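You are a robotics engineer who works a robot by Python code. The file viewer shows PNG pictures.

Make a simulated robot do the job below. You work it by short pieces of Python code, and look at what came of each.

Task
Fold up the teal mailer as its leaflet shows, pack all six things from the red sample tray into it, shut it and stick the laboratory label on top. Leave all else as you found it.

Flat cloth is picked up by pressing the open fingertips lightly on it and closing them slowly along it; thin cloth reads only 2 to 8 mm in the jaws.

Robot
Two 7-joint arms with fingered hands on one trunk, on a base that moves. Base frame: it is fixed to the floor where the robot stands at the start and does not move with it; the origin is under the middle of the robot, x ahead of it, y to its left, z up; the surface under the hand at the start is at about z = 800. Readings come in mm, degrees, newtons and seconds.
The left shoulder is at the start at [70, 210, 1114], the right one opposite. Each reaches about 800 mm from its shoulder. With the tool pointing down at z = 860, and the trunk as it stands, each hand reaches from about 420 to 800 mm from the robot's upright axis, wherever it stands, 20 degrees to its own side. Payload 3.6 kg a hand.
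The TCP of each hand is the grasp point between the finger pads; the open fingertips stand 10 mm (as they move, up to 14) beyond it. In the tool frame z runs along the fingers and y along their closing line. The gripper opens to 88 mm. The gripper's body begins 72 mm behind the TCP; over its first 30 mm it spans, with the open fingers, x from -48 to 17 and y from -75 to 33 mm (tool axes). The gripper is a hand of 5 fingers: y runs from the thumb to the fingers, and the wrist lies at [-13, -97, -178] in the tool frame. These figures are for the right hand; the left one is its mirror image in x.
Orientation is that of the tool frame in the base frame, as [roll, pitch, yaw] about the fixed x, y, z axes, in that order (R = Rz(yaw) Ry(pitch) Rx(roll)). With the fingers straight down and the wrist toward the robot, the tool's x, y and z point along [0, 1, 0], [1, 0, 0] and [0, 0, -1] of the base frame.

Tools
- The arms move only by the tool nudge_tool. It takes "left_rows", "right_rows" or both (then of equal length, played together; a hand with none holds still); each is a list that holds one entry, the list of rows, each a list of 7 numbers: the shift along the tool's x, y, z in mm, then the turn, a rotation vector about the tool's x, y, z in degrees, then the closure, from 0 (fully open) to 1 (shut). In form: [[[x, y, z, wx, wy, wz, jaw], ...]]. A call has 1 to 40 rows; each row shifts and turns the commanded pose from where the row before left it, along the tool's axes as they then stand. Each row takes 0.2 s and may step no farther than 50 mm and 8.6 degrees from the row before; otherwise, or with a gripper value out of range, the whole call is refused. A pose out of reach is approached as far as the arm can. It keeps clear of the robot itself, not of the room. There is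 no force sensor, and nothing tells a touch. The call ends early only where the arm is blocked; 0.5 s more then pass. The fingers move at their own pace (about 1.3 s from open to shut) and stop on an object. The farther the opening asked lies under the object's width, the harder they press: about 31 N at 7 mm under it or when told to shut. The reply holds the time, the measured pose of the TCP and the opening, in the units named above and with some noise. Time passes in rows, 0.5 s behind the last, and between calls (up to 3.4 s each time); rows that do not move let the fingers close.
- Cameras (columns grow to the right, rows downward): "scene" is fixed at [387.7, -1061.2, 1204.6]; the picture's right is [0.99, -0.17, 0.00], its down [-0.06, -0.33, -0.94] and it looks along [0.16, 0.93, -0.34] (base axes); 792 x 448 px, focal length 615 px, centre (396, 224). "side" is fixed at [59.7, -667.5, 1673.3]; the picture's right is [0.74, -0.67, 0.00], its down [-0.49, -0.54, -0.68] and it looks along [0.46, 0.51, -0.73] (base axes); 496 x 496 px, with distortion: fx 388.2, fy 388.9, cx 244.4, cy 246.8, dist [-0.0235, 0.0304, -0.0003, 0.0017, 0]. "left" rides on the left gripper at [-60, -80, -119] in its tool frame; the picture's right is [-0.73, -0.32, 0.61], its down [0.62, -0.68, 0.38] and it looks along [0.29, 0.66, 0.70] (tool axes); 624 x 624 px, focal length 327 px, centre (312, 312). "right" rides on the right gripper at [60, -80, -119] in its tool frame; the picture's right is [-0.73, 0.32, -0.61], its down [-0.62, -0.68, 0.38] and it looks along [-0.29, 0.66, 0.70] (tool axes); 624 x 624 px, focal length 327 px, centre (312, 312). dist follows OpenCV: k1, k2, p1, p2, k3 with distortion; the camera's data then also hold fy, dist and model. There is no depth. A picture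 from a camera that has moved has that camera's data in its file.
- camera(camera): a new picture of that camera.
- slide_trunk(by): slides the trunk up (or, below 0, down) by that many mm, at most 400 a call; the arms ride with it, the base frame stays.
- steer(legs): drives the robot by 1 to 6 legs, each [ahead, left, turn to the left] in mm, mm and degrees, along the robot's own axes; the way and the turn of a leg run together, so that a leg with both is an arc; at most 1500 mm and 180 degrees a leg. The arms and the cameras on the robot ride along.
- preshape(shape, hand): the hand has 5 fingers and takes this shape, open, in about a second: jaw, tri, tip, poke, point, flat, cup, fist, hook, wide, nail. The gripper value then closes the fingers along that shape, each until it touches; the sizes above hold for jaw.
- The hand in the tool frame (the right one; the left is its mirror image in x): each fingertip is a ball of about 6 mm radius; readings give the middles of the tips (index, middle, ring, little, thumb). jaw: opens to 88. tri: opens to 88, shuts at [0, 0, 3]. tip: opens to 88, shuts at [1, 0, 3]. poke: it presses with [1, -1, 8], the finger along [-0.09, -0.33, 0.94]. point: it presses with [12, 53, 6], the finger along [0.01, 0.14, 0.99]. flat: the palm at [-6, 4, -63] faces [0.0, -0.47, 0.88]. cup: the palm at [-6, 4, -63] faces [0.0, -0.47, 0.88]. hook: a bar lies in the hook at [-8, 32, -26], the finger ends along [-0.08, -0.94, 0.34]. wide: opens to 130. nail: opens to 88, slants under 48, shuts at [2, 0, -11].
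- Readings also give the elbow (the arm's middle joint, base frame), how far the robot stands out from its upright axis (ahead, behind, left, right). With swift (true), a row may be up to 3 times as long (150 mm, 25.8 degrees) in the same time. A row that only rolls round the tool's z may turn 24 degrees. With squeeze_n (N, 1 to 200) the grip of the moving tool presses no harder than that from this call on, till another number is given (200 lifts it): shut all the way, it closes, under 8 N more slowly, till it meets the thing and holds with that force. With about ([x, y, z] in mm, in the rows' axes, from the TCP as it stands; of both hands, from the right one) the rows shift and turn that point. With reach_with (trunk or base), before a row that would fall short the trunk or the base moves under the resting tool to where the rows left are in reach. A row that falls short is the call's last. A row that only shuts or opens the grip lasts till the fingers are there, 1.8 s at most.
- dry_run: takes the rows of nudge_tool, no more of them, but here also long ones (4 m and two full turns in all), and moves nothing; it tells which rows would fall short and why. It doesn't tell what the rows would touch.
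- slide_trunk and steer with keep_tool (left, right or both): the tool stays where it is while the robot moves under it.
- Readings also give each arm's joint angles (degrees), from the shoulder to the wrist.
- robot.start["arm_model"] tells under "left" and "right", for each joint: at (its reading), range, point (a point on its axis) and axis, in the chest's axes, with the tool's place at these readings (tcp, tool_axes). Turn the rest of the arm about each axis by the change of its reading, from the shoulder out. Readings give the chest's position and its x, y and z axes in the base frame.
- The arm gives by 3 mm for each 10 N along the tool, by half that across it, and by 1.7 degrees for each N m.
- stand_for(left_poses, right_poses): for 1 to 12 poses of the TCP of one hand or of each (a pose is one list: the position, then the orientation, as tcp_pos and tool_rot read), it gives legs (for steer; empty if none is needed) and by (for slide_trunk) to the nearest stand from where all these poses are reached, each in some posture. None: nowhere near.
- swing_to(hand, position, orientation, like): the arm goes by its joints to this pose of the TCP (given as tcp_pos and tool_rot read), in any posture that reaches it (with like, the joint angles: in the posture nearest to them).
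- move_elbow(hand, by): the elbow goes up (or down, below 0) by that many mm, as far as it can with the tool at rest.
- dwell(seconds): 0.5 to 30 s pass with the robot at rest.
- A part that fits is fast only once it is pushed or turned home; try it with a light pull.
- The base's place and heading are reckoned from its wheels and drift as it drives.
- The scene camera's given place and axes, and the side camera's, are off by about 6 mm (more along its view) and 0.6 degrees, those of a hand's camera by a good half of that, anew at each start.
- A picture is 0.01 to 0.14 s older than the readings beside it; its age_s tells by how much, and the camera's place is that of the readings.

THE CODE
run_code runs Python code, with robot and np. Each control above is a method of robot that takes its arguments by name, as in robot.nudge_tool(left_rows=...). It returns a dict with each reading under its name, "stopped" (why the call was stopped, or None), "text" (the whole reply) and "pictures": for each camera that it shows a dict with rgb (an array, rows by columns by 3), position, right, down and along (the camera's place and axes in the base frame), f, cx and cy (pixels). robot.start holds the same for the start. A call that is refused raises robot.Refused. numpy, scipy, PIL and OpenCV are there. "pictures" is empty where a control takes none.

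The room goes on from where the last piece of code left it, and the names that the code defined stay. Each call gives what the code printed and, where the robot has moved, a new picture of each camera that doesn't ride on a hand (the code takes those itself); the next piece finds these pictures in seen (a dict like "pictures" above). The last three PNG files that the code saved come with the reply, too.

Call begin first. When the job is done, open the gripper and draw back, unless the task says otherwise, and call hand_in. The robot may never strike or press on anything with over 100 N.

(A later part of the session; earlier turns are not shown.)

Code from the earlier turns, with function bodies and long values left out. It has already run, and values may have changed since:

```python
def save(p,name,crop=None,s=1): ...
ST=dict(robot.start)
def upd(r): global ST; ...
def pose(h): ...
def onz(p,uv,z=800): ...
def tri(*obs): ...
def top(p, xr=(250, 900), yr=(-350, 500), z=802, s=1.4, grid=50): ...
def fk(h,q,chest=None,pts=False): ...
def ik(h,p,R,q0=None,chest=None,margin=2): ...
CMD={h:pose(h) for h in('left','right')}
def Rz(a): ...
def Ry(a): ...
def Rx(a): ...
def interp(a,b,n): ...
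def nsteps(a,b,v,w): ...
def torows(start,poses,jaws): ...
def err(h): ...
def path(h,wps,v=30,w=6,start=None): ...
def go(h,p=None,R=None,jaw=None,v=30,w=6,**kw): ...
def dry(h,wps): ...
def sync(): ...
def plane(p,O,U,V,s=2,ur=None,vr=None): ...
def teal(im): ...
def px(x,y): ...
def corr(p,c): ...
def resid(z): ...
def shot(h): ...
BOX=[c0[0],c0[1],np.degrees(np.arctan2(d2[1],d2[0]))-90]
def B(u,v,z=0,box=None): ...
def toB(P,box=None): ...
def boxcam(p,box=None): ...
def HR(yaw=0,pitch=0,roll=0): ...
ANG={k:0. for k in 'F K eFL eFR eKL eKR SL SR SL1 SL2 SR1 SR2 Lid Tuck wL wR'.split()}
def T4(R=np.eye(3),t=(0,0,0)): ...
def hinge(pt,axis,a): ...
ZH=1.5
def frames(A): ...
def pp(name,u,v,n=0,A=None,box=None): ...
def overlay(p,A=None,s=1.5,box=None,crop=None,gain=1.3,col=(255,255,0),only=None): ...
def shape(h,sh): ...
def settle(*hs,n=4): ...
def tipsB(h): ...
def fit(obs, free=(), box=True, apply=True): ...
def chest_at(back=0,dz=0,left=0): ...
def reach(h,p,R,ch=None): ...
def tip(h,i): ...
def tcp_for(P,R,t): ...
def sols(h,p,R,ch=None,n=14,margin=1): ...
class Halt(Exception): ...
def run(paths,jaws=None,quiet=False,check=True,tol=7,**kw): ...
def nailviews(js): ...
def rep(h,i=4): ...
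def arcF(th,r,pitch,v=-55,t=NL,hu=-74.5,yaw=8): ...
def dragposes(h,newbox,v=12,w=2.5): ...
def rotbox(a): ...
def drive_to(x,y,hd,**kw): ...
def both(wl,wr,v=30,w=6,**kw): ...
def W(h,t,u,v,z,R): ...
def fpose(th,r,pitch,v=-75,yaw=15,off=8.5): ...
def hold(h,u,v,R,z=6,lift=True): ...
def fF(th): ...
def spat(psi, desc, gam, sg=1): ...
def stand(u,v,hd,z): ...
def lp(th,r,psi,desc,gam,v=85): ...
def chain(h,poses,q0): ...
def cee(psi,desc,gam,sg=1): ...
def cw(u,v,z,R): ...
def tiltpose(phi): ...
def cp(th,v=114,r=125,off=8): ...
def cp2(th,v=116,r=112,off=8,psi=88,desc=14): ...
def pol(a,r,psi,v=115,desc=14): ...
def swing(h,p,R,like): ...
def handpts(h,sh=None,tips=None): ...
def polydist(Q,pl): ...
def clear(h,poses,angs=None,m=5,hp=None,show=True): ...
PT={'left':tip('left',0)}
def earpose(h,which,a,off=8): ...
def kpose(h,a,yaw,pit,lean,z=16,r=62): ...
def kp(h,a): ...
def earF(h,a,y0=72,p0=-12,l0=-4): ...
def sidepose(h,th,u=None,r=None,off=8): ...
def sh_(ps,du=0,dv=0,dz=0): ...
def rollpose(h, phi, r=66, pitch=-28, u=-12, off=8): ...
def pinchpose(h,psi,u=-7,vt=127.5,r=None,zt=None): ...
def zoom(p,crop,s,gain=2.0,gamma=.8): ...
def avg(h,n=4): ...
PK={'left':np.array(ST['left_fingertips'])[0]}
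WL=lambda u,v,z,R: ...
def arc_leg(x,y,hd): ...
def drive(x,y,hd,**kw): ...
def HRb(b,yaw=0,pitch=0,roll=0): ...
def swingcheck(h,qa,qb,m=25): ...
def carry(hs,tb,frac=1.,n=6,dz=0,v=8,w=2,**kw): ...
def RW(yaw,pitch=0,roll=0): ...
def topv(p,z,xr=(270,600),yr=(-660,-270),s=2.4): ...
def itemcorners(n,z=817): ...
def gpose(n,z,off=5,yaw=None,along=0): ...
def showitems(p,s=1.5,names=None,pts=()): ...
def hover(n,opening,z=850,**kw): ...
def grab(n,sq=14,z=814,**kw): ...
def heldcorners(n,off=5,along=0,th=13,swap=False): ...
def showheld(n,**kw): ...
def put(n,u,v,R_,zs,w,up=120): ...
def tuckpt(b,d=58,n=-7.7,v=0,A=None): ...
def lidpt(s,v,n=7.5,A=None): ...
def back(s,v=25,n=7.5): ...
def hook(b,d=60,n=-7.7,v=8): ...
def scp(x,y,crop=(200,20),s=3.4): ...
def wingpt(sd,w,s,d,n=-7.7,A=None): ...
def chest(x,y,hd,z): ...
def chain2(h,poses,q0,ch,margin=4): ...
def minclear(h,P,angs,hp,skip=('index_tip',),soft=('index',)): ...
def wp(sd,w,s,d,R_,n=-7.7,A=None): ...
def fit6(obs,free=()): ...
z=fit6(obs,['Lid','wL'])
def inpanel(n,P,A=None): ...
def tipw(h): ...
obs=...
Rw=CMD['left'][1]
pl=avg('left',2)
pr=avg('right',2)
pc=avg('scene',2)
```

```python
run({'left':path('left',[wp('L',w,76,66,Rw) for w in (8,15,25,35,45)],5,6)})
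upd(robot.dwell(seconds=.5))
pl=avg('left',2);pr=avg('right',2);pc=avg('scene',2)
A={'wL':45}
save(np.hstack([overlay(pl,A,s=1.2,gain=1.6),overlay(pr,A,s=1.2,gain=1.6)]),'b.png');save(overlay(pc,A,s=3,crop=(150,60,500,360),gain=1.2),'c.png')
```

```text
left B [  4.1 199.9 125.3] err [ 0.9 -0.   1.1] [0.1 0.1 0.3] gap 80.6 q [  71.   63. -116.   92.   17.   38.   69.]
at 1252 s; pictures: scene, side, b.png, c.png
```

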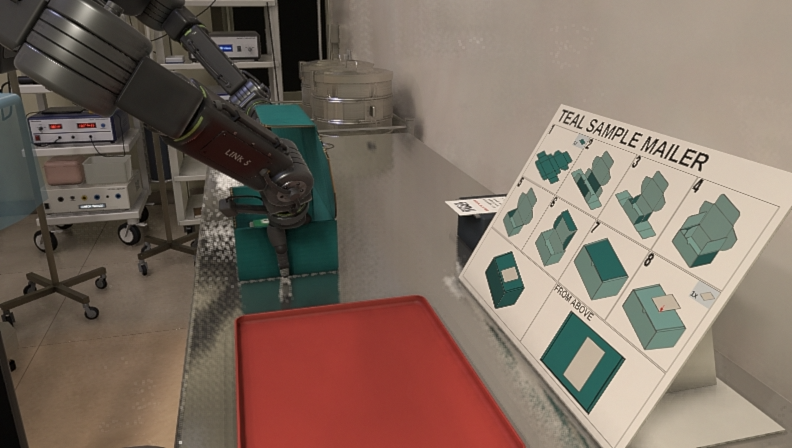

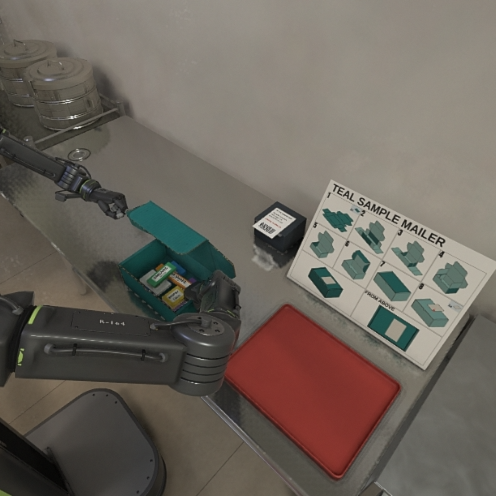

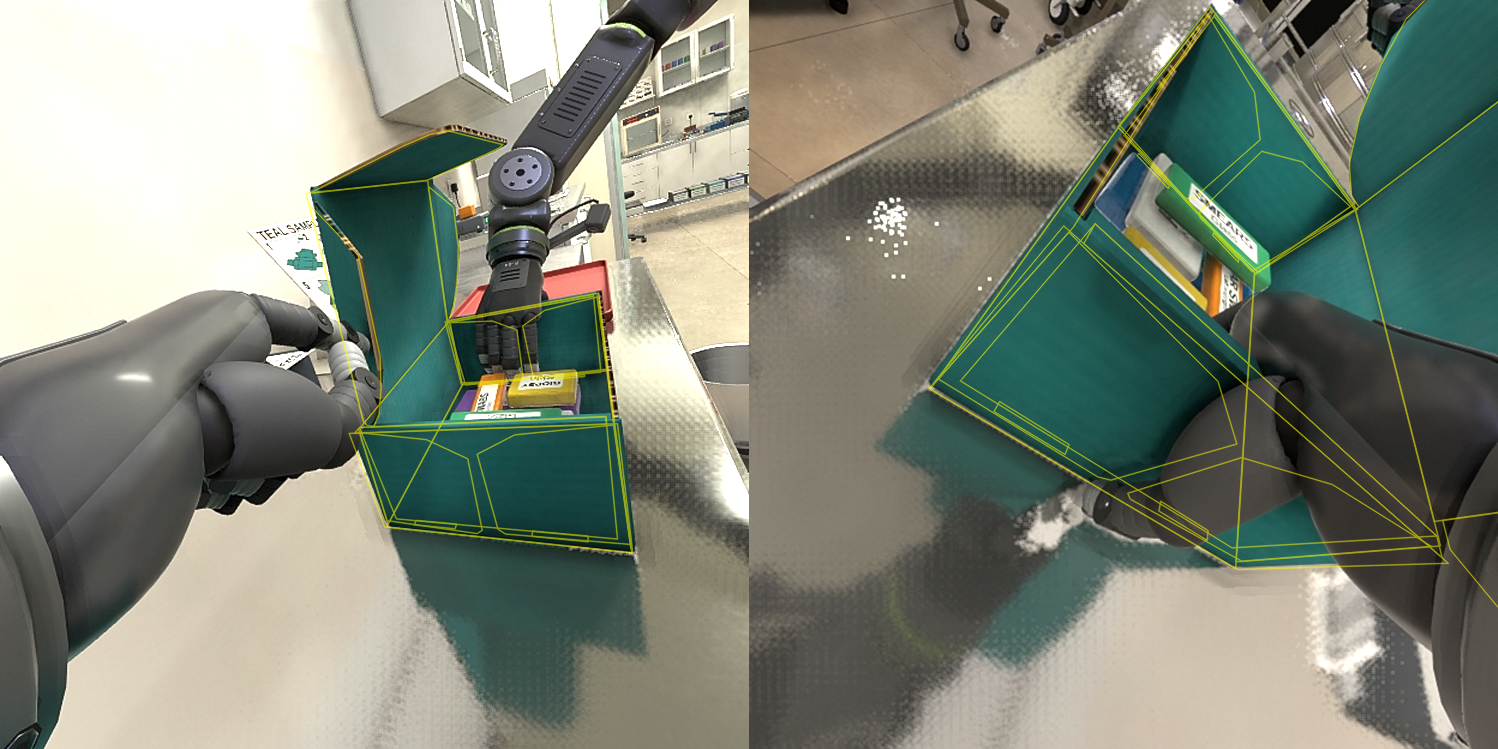

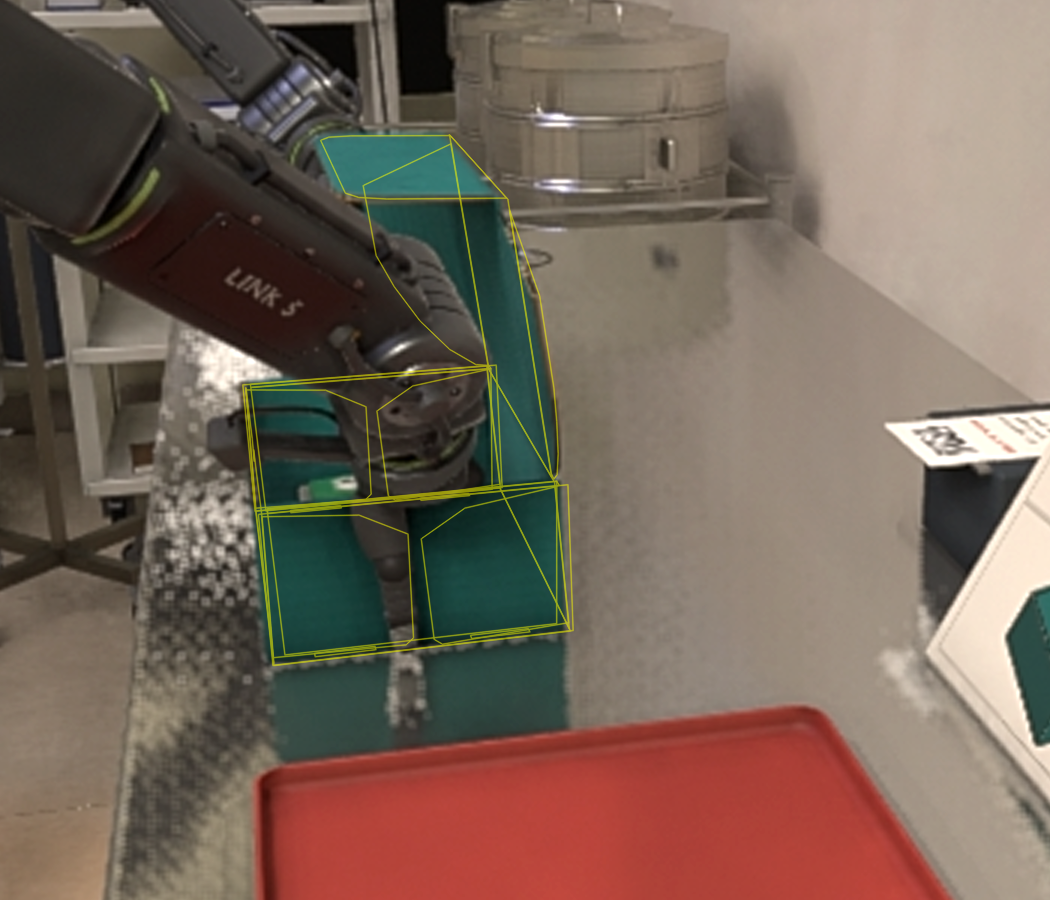

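```python
run({'left':path('left',[wp('L',w,76,65,Rw) for w in (55,65,75,83,90)],6,6)})
upd(robot.dwell(seconds=.5))
pl=avg('left',2);pr=avg('right',2);pc=avg('scene',2)
A={'wL':90}
save(np.hstack([overlay(pl,A,s=1.2,gain=1.6),overlay(pr,A,s=1.2,gain=1.6)]),'b.png')
run({'left':path('left',[wp('L',w,76,65,Rw) for w in (80,68,55,42)],8,6)})
upd(robot.dwell(seconds=1))
pl=avg('left',2);pr=avg('right',2);pc=avg('scene',2)
A={'wL':55}
save(np.hstack([overlay(pl,A,s=1.2,gain=1.6),overlay(pr,A,s=1.2,gain=1.6)]),'c.png')
```

```text
left B [-20.7 155.4 122. ] err [-0.1 -0.2  0.4] [ 0.  -0.1  0.1] gap 0.0 q [  67.   62. -113.   99.   20.   30.   64.]
left B [  6.4 200.9 125.1] err [-0.1 -0.5  0.5] [-0.1 -0.1  0. ] gap 0.0 q [  70.   62. -115.   90.   16.   39.   70.]
at 1259 s; pictures: scene, side, b.png, c.png
```

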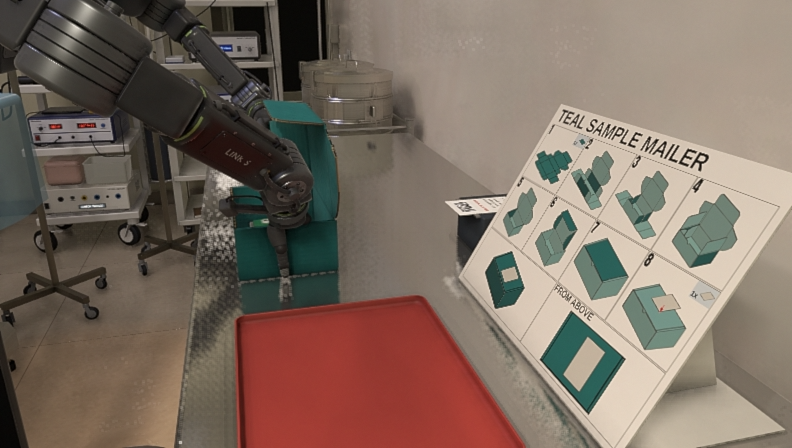

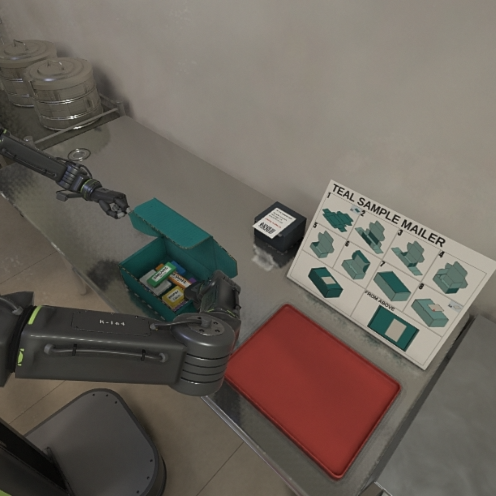

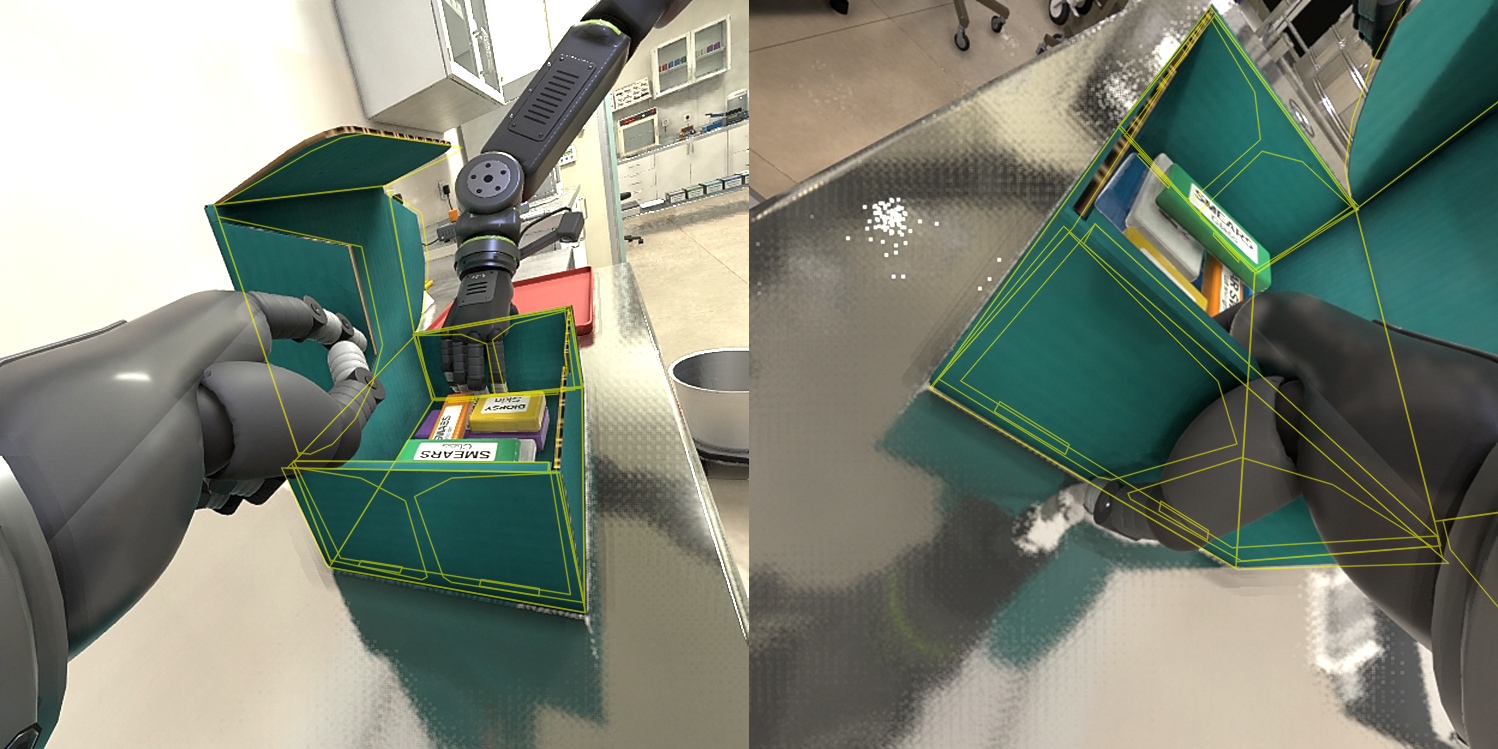

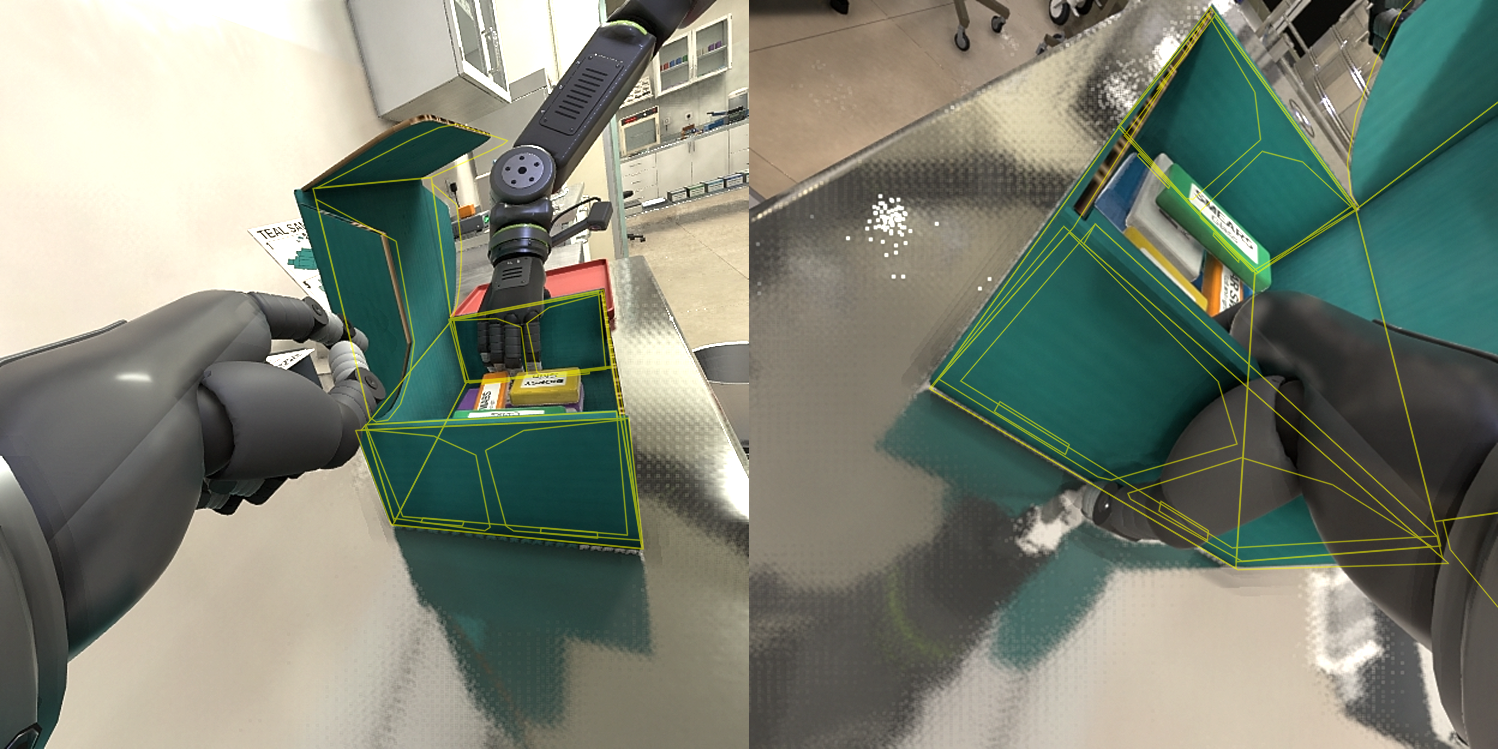

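```python
ANG['wL']=57;ANG['Lid']=-1
go('left',*sh_(CMD['left'],-50,20,30),v=20)
a=CMD['right']
go('right',a[0]+[0,0,25],v=6,tol=16)
go('right',a[0]+[0,0,105],v=20)
Rp=HR(45,-30,30)
wr=[(B(-50,-190,160),CMD['right'][1]),(B(-30,-235,190),Rp)]
clear('right',path('right',wr),m=15)
run({'right':path('right',wr,30,6)})
shape('right','point');shape('left','poke')
settle('left','right')
print(ST['right_fingertips'],ST['left_fingertips'],PK)
pl=avg('left',3);pr=avg('right',3)
save(overlay(pl,s=1.6,gain=1.6),'a.png');save(overlay(pr,s=1.6,gain=1.6),'b.png')
```

```text
left B [-44.3 218.4 155.8] err [-0.6 -3.   1.2] [ 0.3 -0.1  0.2] gap 0.0 q [  74.   74. -117.  105.   11.   35.   72.]
right B [  -9.  -106.2   30.1] err [1.4 1.6 1.1] [-0.  0. -0.] gap 26.9 q [  68.   40. -107.   84.  114.  -34.  -67.]
right B [ -10.1 -105.8  110.7] err [0.3 1.9 1.7] [-0.  -0.1 -0. ] gap 26.9 q [  79.   46. -108.   96.  112.  -38.  -56.]
right 13 poses; 
right B [ -31.  -233.2  191.2] err [-1.2  1.7  1.2] [0.3 0.  0.1] gap 26.9 q [ 53.  70. -80.  88. 165. -53. -82.]
[[12.4, 52.1, 0.0], [-7.9, -6.4, -48.1], [-21.3, -7.7, -51.7], [-31.5, -7.8, -56.9], [15.3, 24.8, -22.9]] [[-2.2, 0.8, 2.6], [6.7, -3.1, -38.2], [21.1, -6.3, -45.9], [32.5, -7.9, -50.8], [-5.2, -2.5, -33.6]] {'left': array([-2.1,  3.8,  4.1])}
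at 1272 s; pictures: scene, side, a.png, b.png
```

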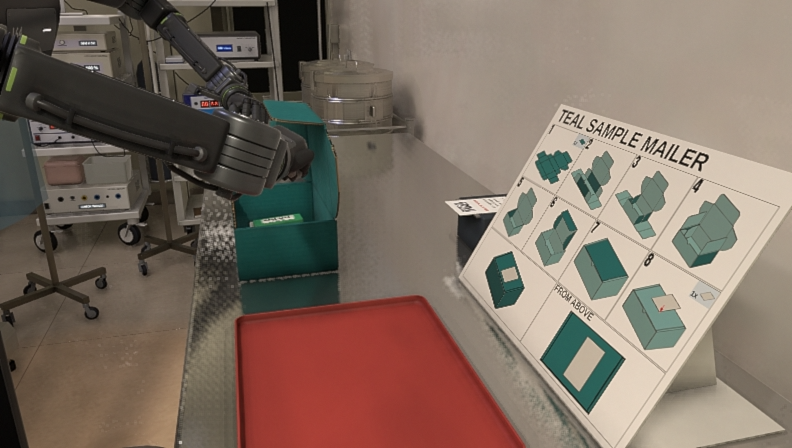

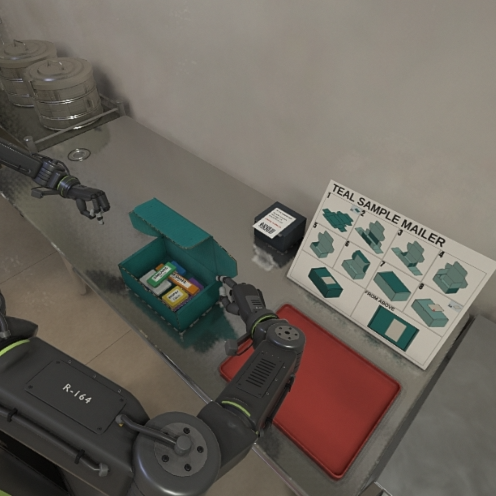

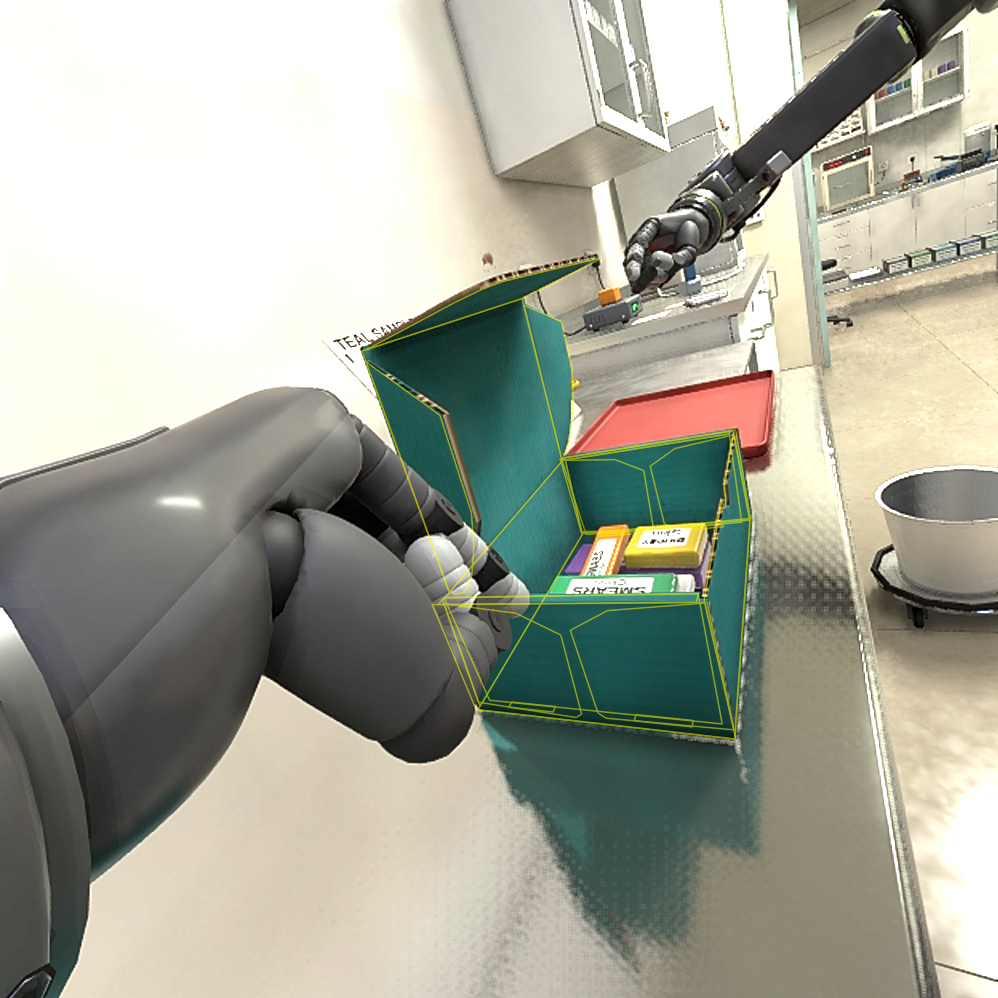

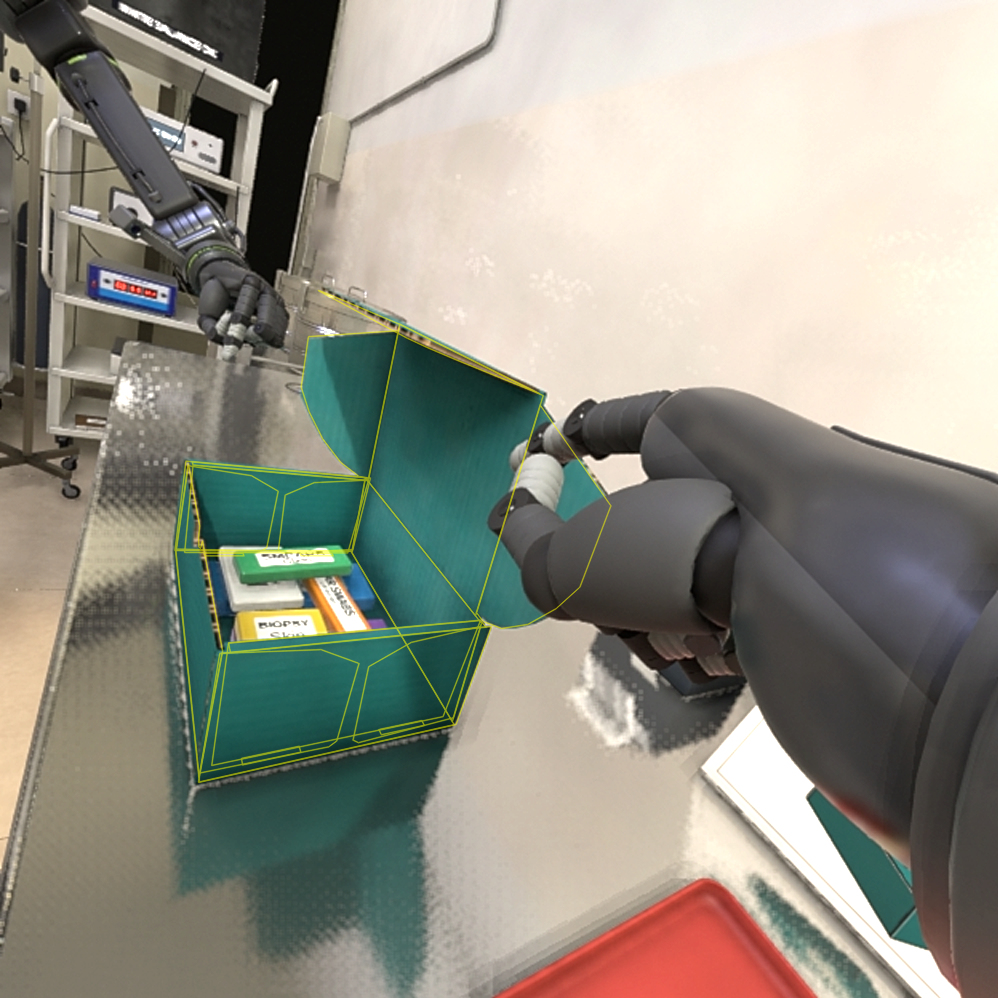

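```python
PT['right']=np.array([12.3,52.4,.5]);PK['left']=np.array([-2.2,1.5,3.])
Rp=HR(45,-30,30)
p=B(-40,-260,215)
q,e=ik('right',p,Rp,[78,68,-118,92,10,45,82]);print(q,e)
swingcheck('right',np.array(ST['right_joint angles']),q,m=40)
def hh(pl_,pr_):
    a=handpts('left');b=handpts('right')
    A_=pl_[0]+a[1]@pl_[1].T;B_=pr_[0]+b[1]@pr_[1].T
    D=np.linalg.norm(A_[:,None]-B_[None],axis=2)-a[2][:,None]-b[2][None];i,j=np.unravel_index(D.argmin(),D.shape)
    return round(float(D.min())),a[0][i],b[0][j]
for yaw,pit,rol in ((-20,-15,0),(-35,-10,0),(-50,-10,0),(-35,-20,0),(-60,-5,0)):
    R_=HR(yaw,pit,rol);P=W('left',PK['left'],-30,-115,92,R_)
    print(yaw,pit,[hh(P,wp('R',w,76,65,Rp,A={'Lid':3})) for w in (45,70,90)],chain('left',[P],ST['left_joint angles']))
    clear('left',[P],[{'wR':90,'Lid':5}],m=20)
```

```text
[  86.2   72.8 -118.9   87.8    0.4   56.    88.9] 0.0008610825758748228
hand range [-144.6 -442.5  131.3] [ 135.2 -195.6  302.3]
right 15 poses; 
-20 -15 [(43, 'index', 'index_tip'), (16, 'index', 'index_tip'), (1, 'middle', 'index_tip')] [(array([ 33.,   4., -76.,  96., -14., -77.,  67.]), np.float64(0.0), array([-198.,  236.,  218.]), array([-158.,  -53.,  241.]))]
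left 1 poses; middle/wR:-6.4@0, index_tip/SR1:0.7@0, ring/wR:0.8@0, index_tip/SR2:1.3@0, index_tip/SR:1.5@0, palm/wR:3.2@0, index/SR1:5.1@0, index/SR:5.3@0, index/SR2:6.0@0, index_tip/eFR:7.1@0, index/wR:8.3@0, index/eFR:11.7@0, little/wR:16.5@0, thumb/SR:17.5@0, thumb/SR1:17.5@0, thumb/SR2:18.1@0
-35 -10 [(39, 'index', 'index_tip'), (11, 'middle', 'index_tip'), (-5, 'middle', 'index_tip')] [(array([  68.,    8., -108.,   98.,   15.,  -63.,   88.]), np.float64(0.0), array([-88., 245., 349.]), array([-127.,  -29.,  253.]))]
left 1 poses; ring/wR:-7.7@0, palm/wR:-7.6@0, middle/wR:-2.2@0, index_tip/SR1:0.8@0, index_tip/SR2:1.3@0, index_tip/SR:1.7@0, index/SR1:4.9@0, index/SR:5.0@0, index/SR2:6.0@0, index_tip/eFR:7.2@0, little/wR:7.2@0, index/eFR:11.6@0, index/wR:11.7@0, thumb/SR1:19.1@0, thumb/SR2:19.1@0, middle_tip/wR:19.3@0, thumb/SR:19.6@0
-50 -10 [(37, 'middle', 'index_tip'), (8, 'middle', 'index_tip'), (-10, 'ring', 'index_tip')] [(array([  70.,   11., -110.,   98.,   18.,  -48.,   76.]), np.float64(0.0), array([-82., 264., 361.]), array([-101.,   -7.,  253.]))]
left 1 poses; palm/wR:-11.6@0, ring/wR:-8.9@0, little/wR:-2.3@0, index_tip/SR1:0.8@0, index_tip/SR2:1.3@0, index_tip/SR:1.7@0, middle/wR:2.3@0, index/SR:4.9@0, index/SR1:4.9@0, index/SR2:6.2@0, index_tip/eFR:7.2@0, index/eFR:11.5@0, flange/Tuck:12.2@0, index/wR:14.5@0, ring_tip/wR:15.8@0, middle_tip/wR:16.4@0, thumb/SR1:19.3@0, thumb/SR2:19.3@0
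-35 -20 [(47, 'middle', 'index_tip'), (20, 'middle', 'index_tip'), (4, 'middle', 'index_tip')] [(array([ 41.,  12., -85., 100., -10., -62.,  68.]), np.float64(0.0), array([-165.,  277.,  242.]), array([-148.,  -14.,  228.]))]
left 1 poses; ring/wR:-3.9@0, middle/wR:-3.2@0, index_tip/SR1:0.6@0, index_tip/SR2:1.2@0, index_tip/SR:1.5@0, index/SR1:5.3@0, index/SR:5.4@0, index/SR2:6.2@0, palm/wR:6.5@0, index_tip/eFR:7.1@0, little/wR:11.3@0, index/wR:11.4@0, index/eFR:11.9@0, thumb/SR1:15.7@0, thumb/SR2:15.7@0, thumb/SR:16.8@0
-60 -5 [(30, 'ring', 'index_tip'), (3, 'ring', 'index_tip'), (-12, 'ring', 'index')] [(array([  78.,    9., -116.,   94.,   32.,  -36.,   66.]), np.float64(0.0), array([-70., 251., 399.]), array([-74.,  -9., 264.]))]
left 1 poses; palm/wR:-12.4@0, little/wR:-10.4@0, flange/Tuck:-7.8@0, ring/wR:-2.4@0, index_tip/SR1:0.8@0, index_tip/SR2:1.3@0, index_tip/SR:1.8@0, index/SR:4.6@0, index/SR1:4.6@0, wrist/Tuck:5.5@0, index/SR2:6.2@0, index_tip/eFR:7.3@0, ring_tip/wR:8.2@0, middle/wR:10.7@0, index/eFR:11.3@0, middle_tip/wR:11.7@0, little_tip/wR:14.5@0, index/wR:19.9@0
at 1272 s; pictures: none, as the robot has not moved
```

```python
swing('right',B(-40,-260,215),Rp,q)
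for u,yaw,pit,rol in ((-48,-35,-28,0),(-48,-50,-25,0),(-48,-30,-25,-15),(-48,-20,-25,-25),(-42,-30,-32,-15)):
    R_=HR(yaw,pit,rol);P=W('left',PK['left'],u,-115,92,R_)
    print(u,yaw,pit,rol,[hh(P,wp('R',w,76,65,Rp,A={'Lid':3})) for w in (70,90)],chain('left',[P],ST['left_joint angles']))
    clear('left',[P],[{'wR':92,'Lid':5}],m=14)
```

```text
[  86.2   72.8 -118.9   87.8    0.4   56.    88.9] 2.4750245353616058e-08 [ -40.  -374.4  122.2] [  97.  -232.8  233.7]
None [81.8, 74.0, -112.7, 88.9, -2.6, 55.4, 91.3] [ -40.5 -259.3  214.5]
-48 -35 -28 0 [(38, 'middle', 'index_tip'), (24, 'ring', 'index_tip')] [(array([ 31.,  13., -81., 102., -25., -59.,  69.]), np.float64(0.0), array([-206.,  287.,  213.]), array([-180.,   -4.,  205.]))]
left 1 poses; index_tip/SR1:0.5@0, index_tip/SR2:1.1@0, index_tip/SR:1.4@0, index_tip/eFR:5.4@0, index/SR1:5.5@0, index/SR:5.7@0, index/SR2:6.3@0, index/eFR:10.5@0, ring/wR:12.1@0, thumb/SR1:12.7@0, thumb/SR2:12.7@0, thumb/F:13.7@0
-48 -50 -25 0 [(34, 'ring', 'index_tip'), (16, 'ring', 'index_tip')] [(array([  53.,   18., -100.,  103.,  -12.,  -48.,   79.]), np.float64(0.0), array([-126.,  304.,  288.]), array([-143.,   21.,  214.]))]
left 1 poses; index_tip/SR1:0.6@0, index_tip/SR2:1.1@0, index_tip/SR:1.6@0, ring/wR:4.9@0, index_tip/eFR:5.5@0, index/SR1:5.5@0, index/SR:5.6@0, index/SR2:6.4@0, little/wR:6.5@0, index/eFR:10.4@0
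-48 -30 -25 -15 [(38, 'middle', 'index_tip'), (21, 'middle', 'index_tip')] [(array([ 42.,  18., -90., 103., -18., -52.,  88.]), np.float64(0.0), array([-164.,  308.,  248.]), array([-157.,   19.,  205.]))]
left 1 poses; index_tip/SR1:0.6@0, index_tip/SR2:1.1@0, index_tip/SR:1.5@0, index_tip/eFR:5.4@0, index/SR1:5.4@0, index/SR:5.8@0, index/SR2:5.9@0, middle/wR:10.0@0, index/eFR:10.5@0, ring/wR:12.1@0
-48 -20 -25 -25 [(42, 'index', 'index_tip'), (26, 'middle', 'index_tip')] [(array([ 34.,  18., -84., 102., -24., -50.,  96.]), np.float64(0.0), array([-191.,  312.,  226.]), array([-164.,   23.,  193.]))]
left 1 poses; index_tip/SR1:0.5@0, index_tip/SR2:1.1@0, index_tip/SR:1.4@0, index/SR1:5.3@0, index_tip/eFR:5.4@0, index/SR2:5.6@0, index/SR:5.9@0, index/eFR:10.4@0, middle/wR:13.0@0
-42 -30 -32 -15 [(37, 'middle', 'index_tip'), (21, 'middle', 'index_tip')] [(array([ 32.,  18., -82., 101., -30., -45.,  86.]), np.float64(0.0), array([-201.,  313.,  220.]), array([-162.,   25.,  185.]))]
left 1 poses; index_tip/SR1:0.5@0, index_tip/SR2:1.0@0, index_tip/SR:1.4@0, index/SR1:5.6@0, index_tip/eFR:5.9@0, index/SR2:6.0@0, index/SR:6.1@0, middle/wR:9.5@0, ring/wR:10.9@0, index/eFR:11.1@0, thumb/SR1:13.2@0, thumb/SR2:13.2@0
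at 1276 s; pictures: scene, side
```

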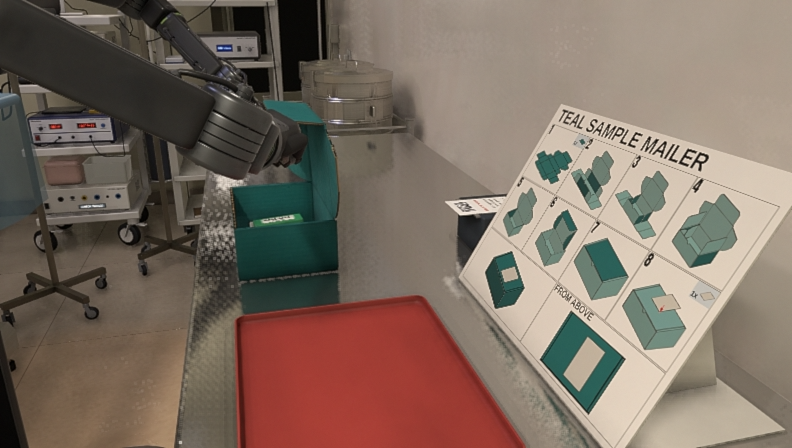

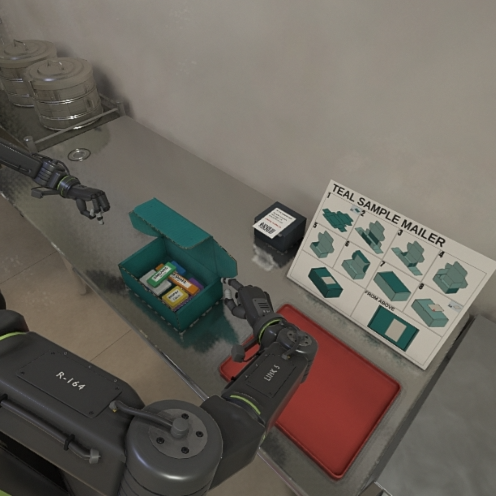

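```python
Rk=HR(-30,-25,-15)
wl=[W('left',PK['left'],-90,120,150,Rk),W('left',PK['left'],-80,-60,135,Rk),W('left',PK['left'],-46,-115,112,Rk),W('left',PK['left'],-46,-115,97,Rk)]
clear('left',path('left',wl),m=15)
run({'left':path('left',wl,25,6)})
upd(robot.dwell(seconds=.5))
print(tipsB('left')[0])
pl=avg('left',3);pr=avg('right',3)
save(overlay(pl,s=1.6,gain=1.6),'a.png');save(overlay(pr,s=1.6,gain=1.6),'b.png')
```

```text
left 17 poses; index_tip/SR1:5.6@16, index_tip/SR2:5.9@16, index_tip/SR:6.2@16, index/SR1:10.4@16, index_tip/eFR:10.6@16, index/SR:10.7@16, index/SR2:10.8@16
left B [ -44.2 -110.1  100.2] err [2.3 1.5 1.7] [-0.4 -0.2 -0.1] gap 0.0 q [ 18.  14. -64. 105. -14. -45.  57.]
[ -44.2 -113.3   98.8]
at 1282 s; pictures: scene, side, a.png, b.png
```

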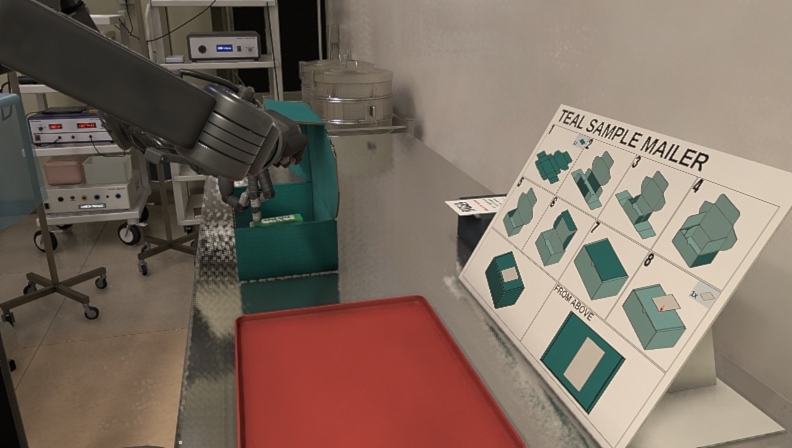

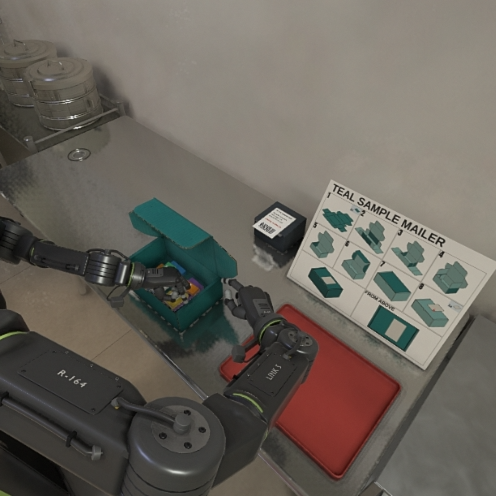

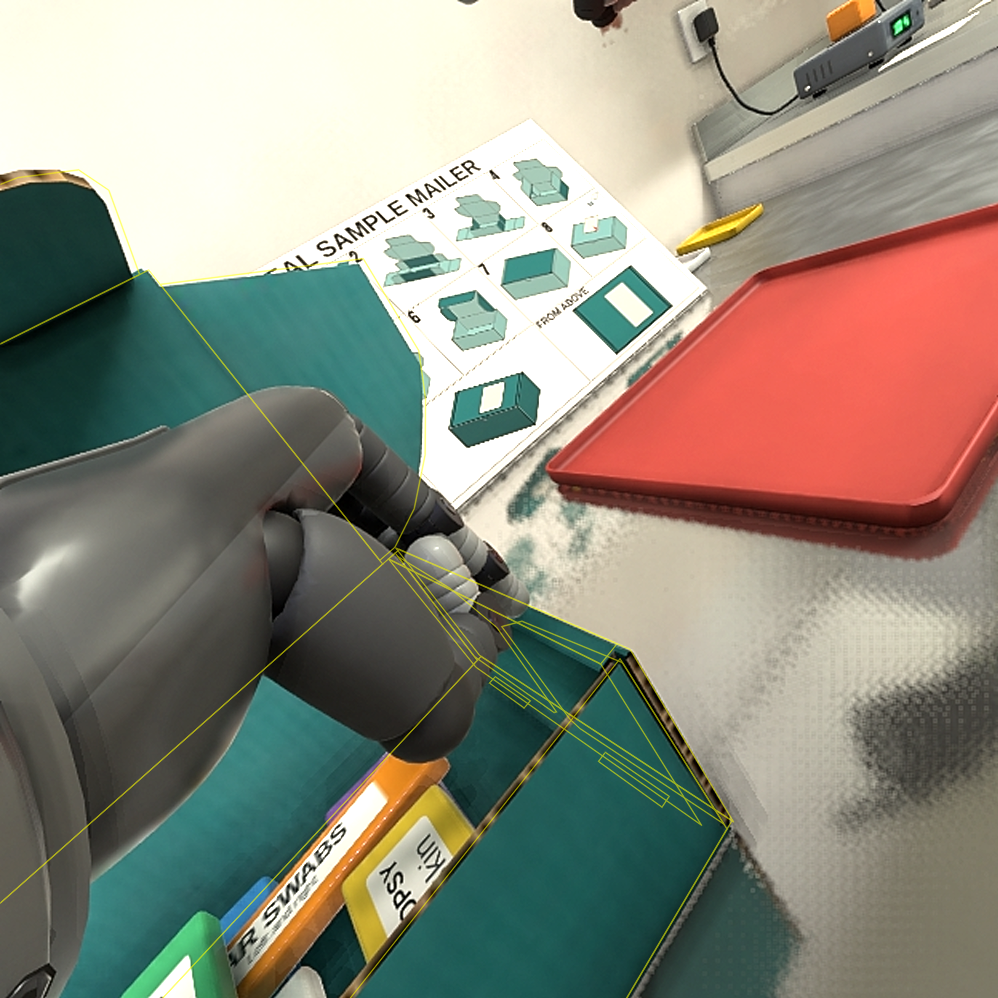

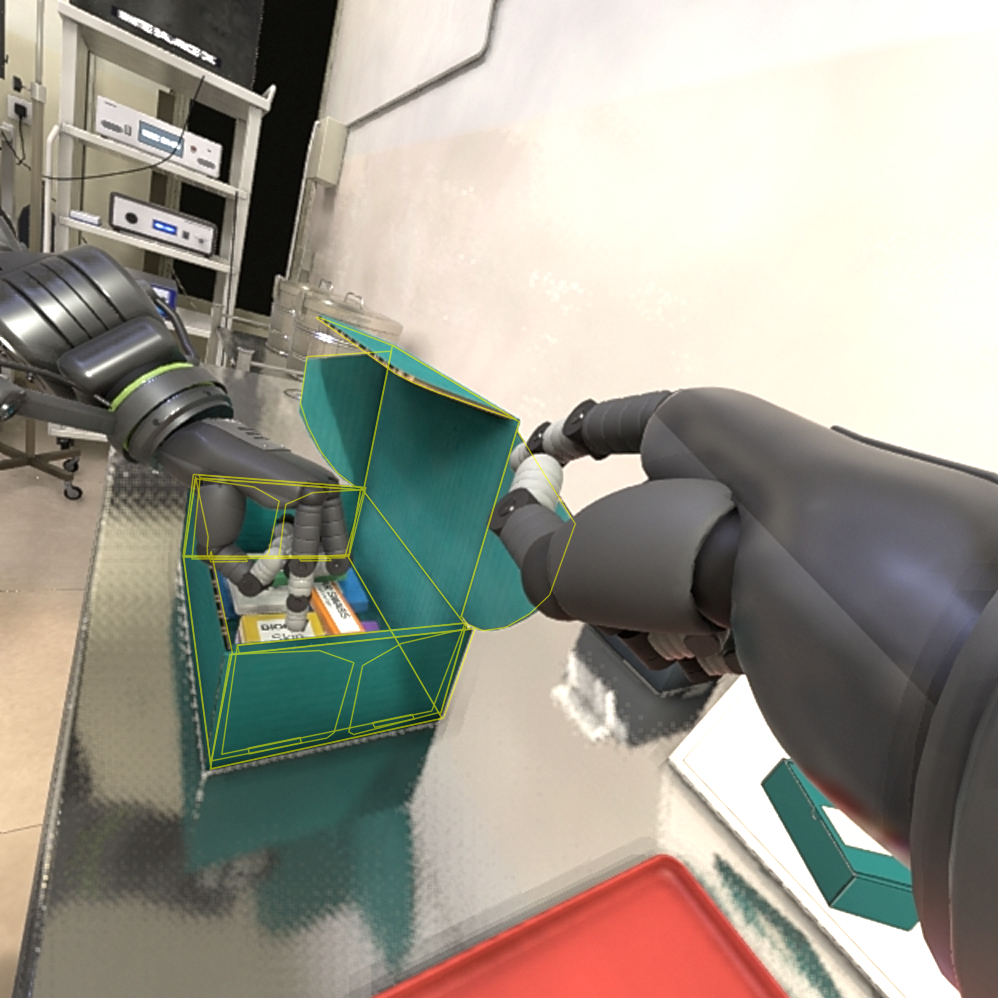

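```python
go('left',*W('left',PK['left'],-47,-116.5,95,Rk),v=4)
go('left',*W('left',PK['left'],-47,-116.5,81,Rk),v=3,tol=14)
print(tipsB('left')[0],ST['left_fingertips'][0])
wr=[W('right',PT['right'],40,-230,180,Rp),W('right',PT['right'],100,-215,165,Rp),wp('R',2,76,66,Rp,n=-16)]
clear('right',path('right',wr,10),m=8)
run({'right':path('right',wr,20,6)})
run({'right':path('right',[wp('R',w,76,66,Rp,A={'Lid':L}) for w,L in ((2,-1),(10,1),(20,3),(30,4))],5,6)})
upd(robot.dwell(seconds=.5))
pl=avg('left',2);pr=avg('right',2);pc=avg('scene',2)
A={'wR':30,'Lid':4}
save(np.hstack([overlay(pl,A,s=1.2,gain=1.6),overlay(pr,A,s=1.2,gain=1.6)]),'b.png');save(overlay(pc,A,s=3,crop=(150,60,500,360),gain=1.2),'c.png')
print(tipsB('left')[0],ST['left_fingertips'][0])
```

```text
left B [ -46.3 -111.8   97.8] err [1.2 1.1 1.3] [-0.3  0.  -0.1] gap 0.0 q [ 18.  14. -64. 104. -15. -45.  57.]
left B [ -47.9 -110.3   91. ] err [-0.6  2.5  8.5] [-0.8 -0.7 -0.1] gap 0.0 q [ 17.  14. -63. 103. -16. -43.  58.]
[ -47.  -114.2   90. ] [-2.3, 2.0, 2.8]
right 21 poses; 
right B [  59.6 -213.2  131.1] err [-0.6 -1.5  0.9] [-0.2 -0.1  0. ] gap 0.0 q [  70.   46. -112.   56.    9.   60.   84.]
right B [  13.7 -206.4  125.8] err [-0.2 -0.2  0.1] [-0.3 -0.  -0.2] gap 0.0 q [  70.   54. -111.   71.    8.   53.   80.]
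[ -45.7 -113.4   88.7] [-0.5, 2.7, 3.6]
at 1291 s; pictures: scene, side, b.png, c.png
```

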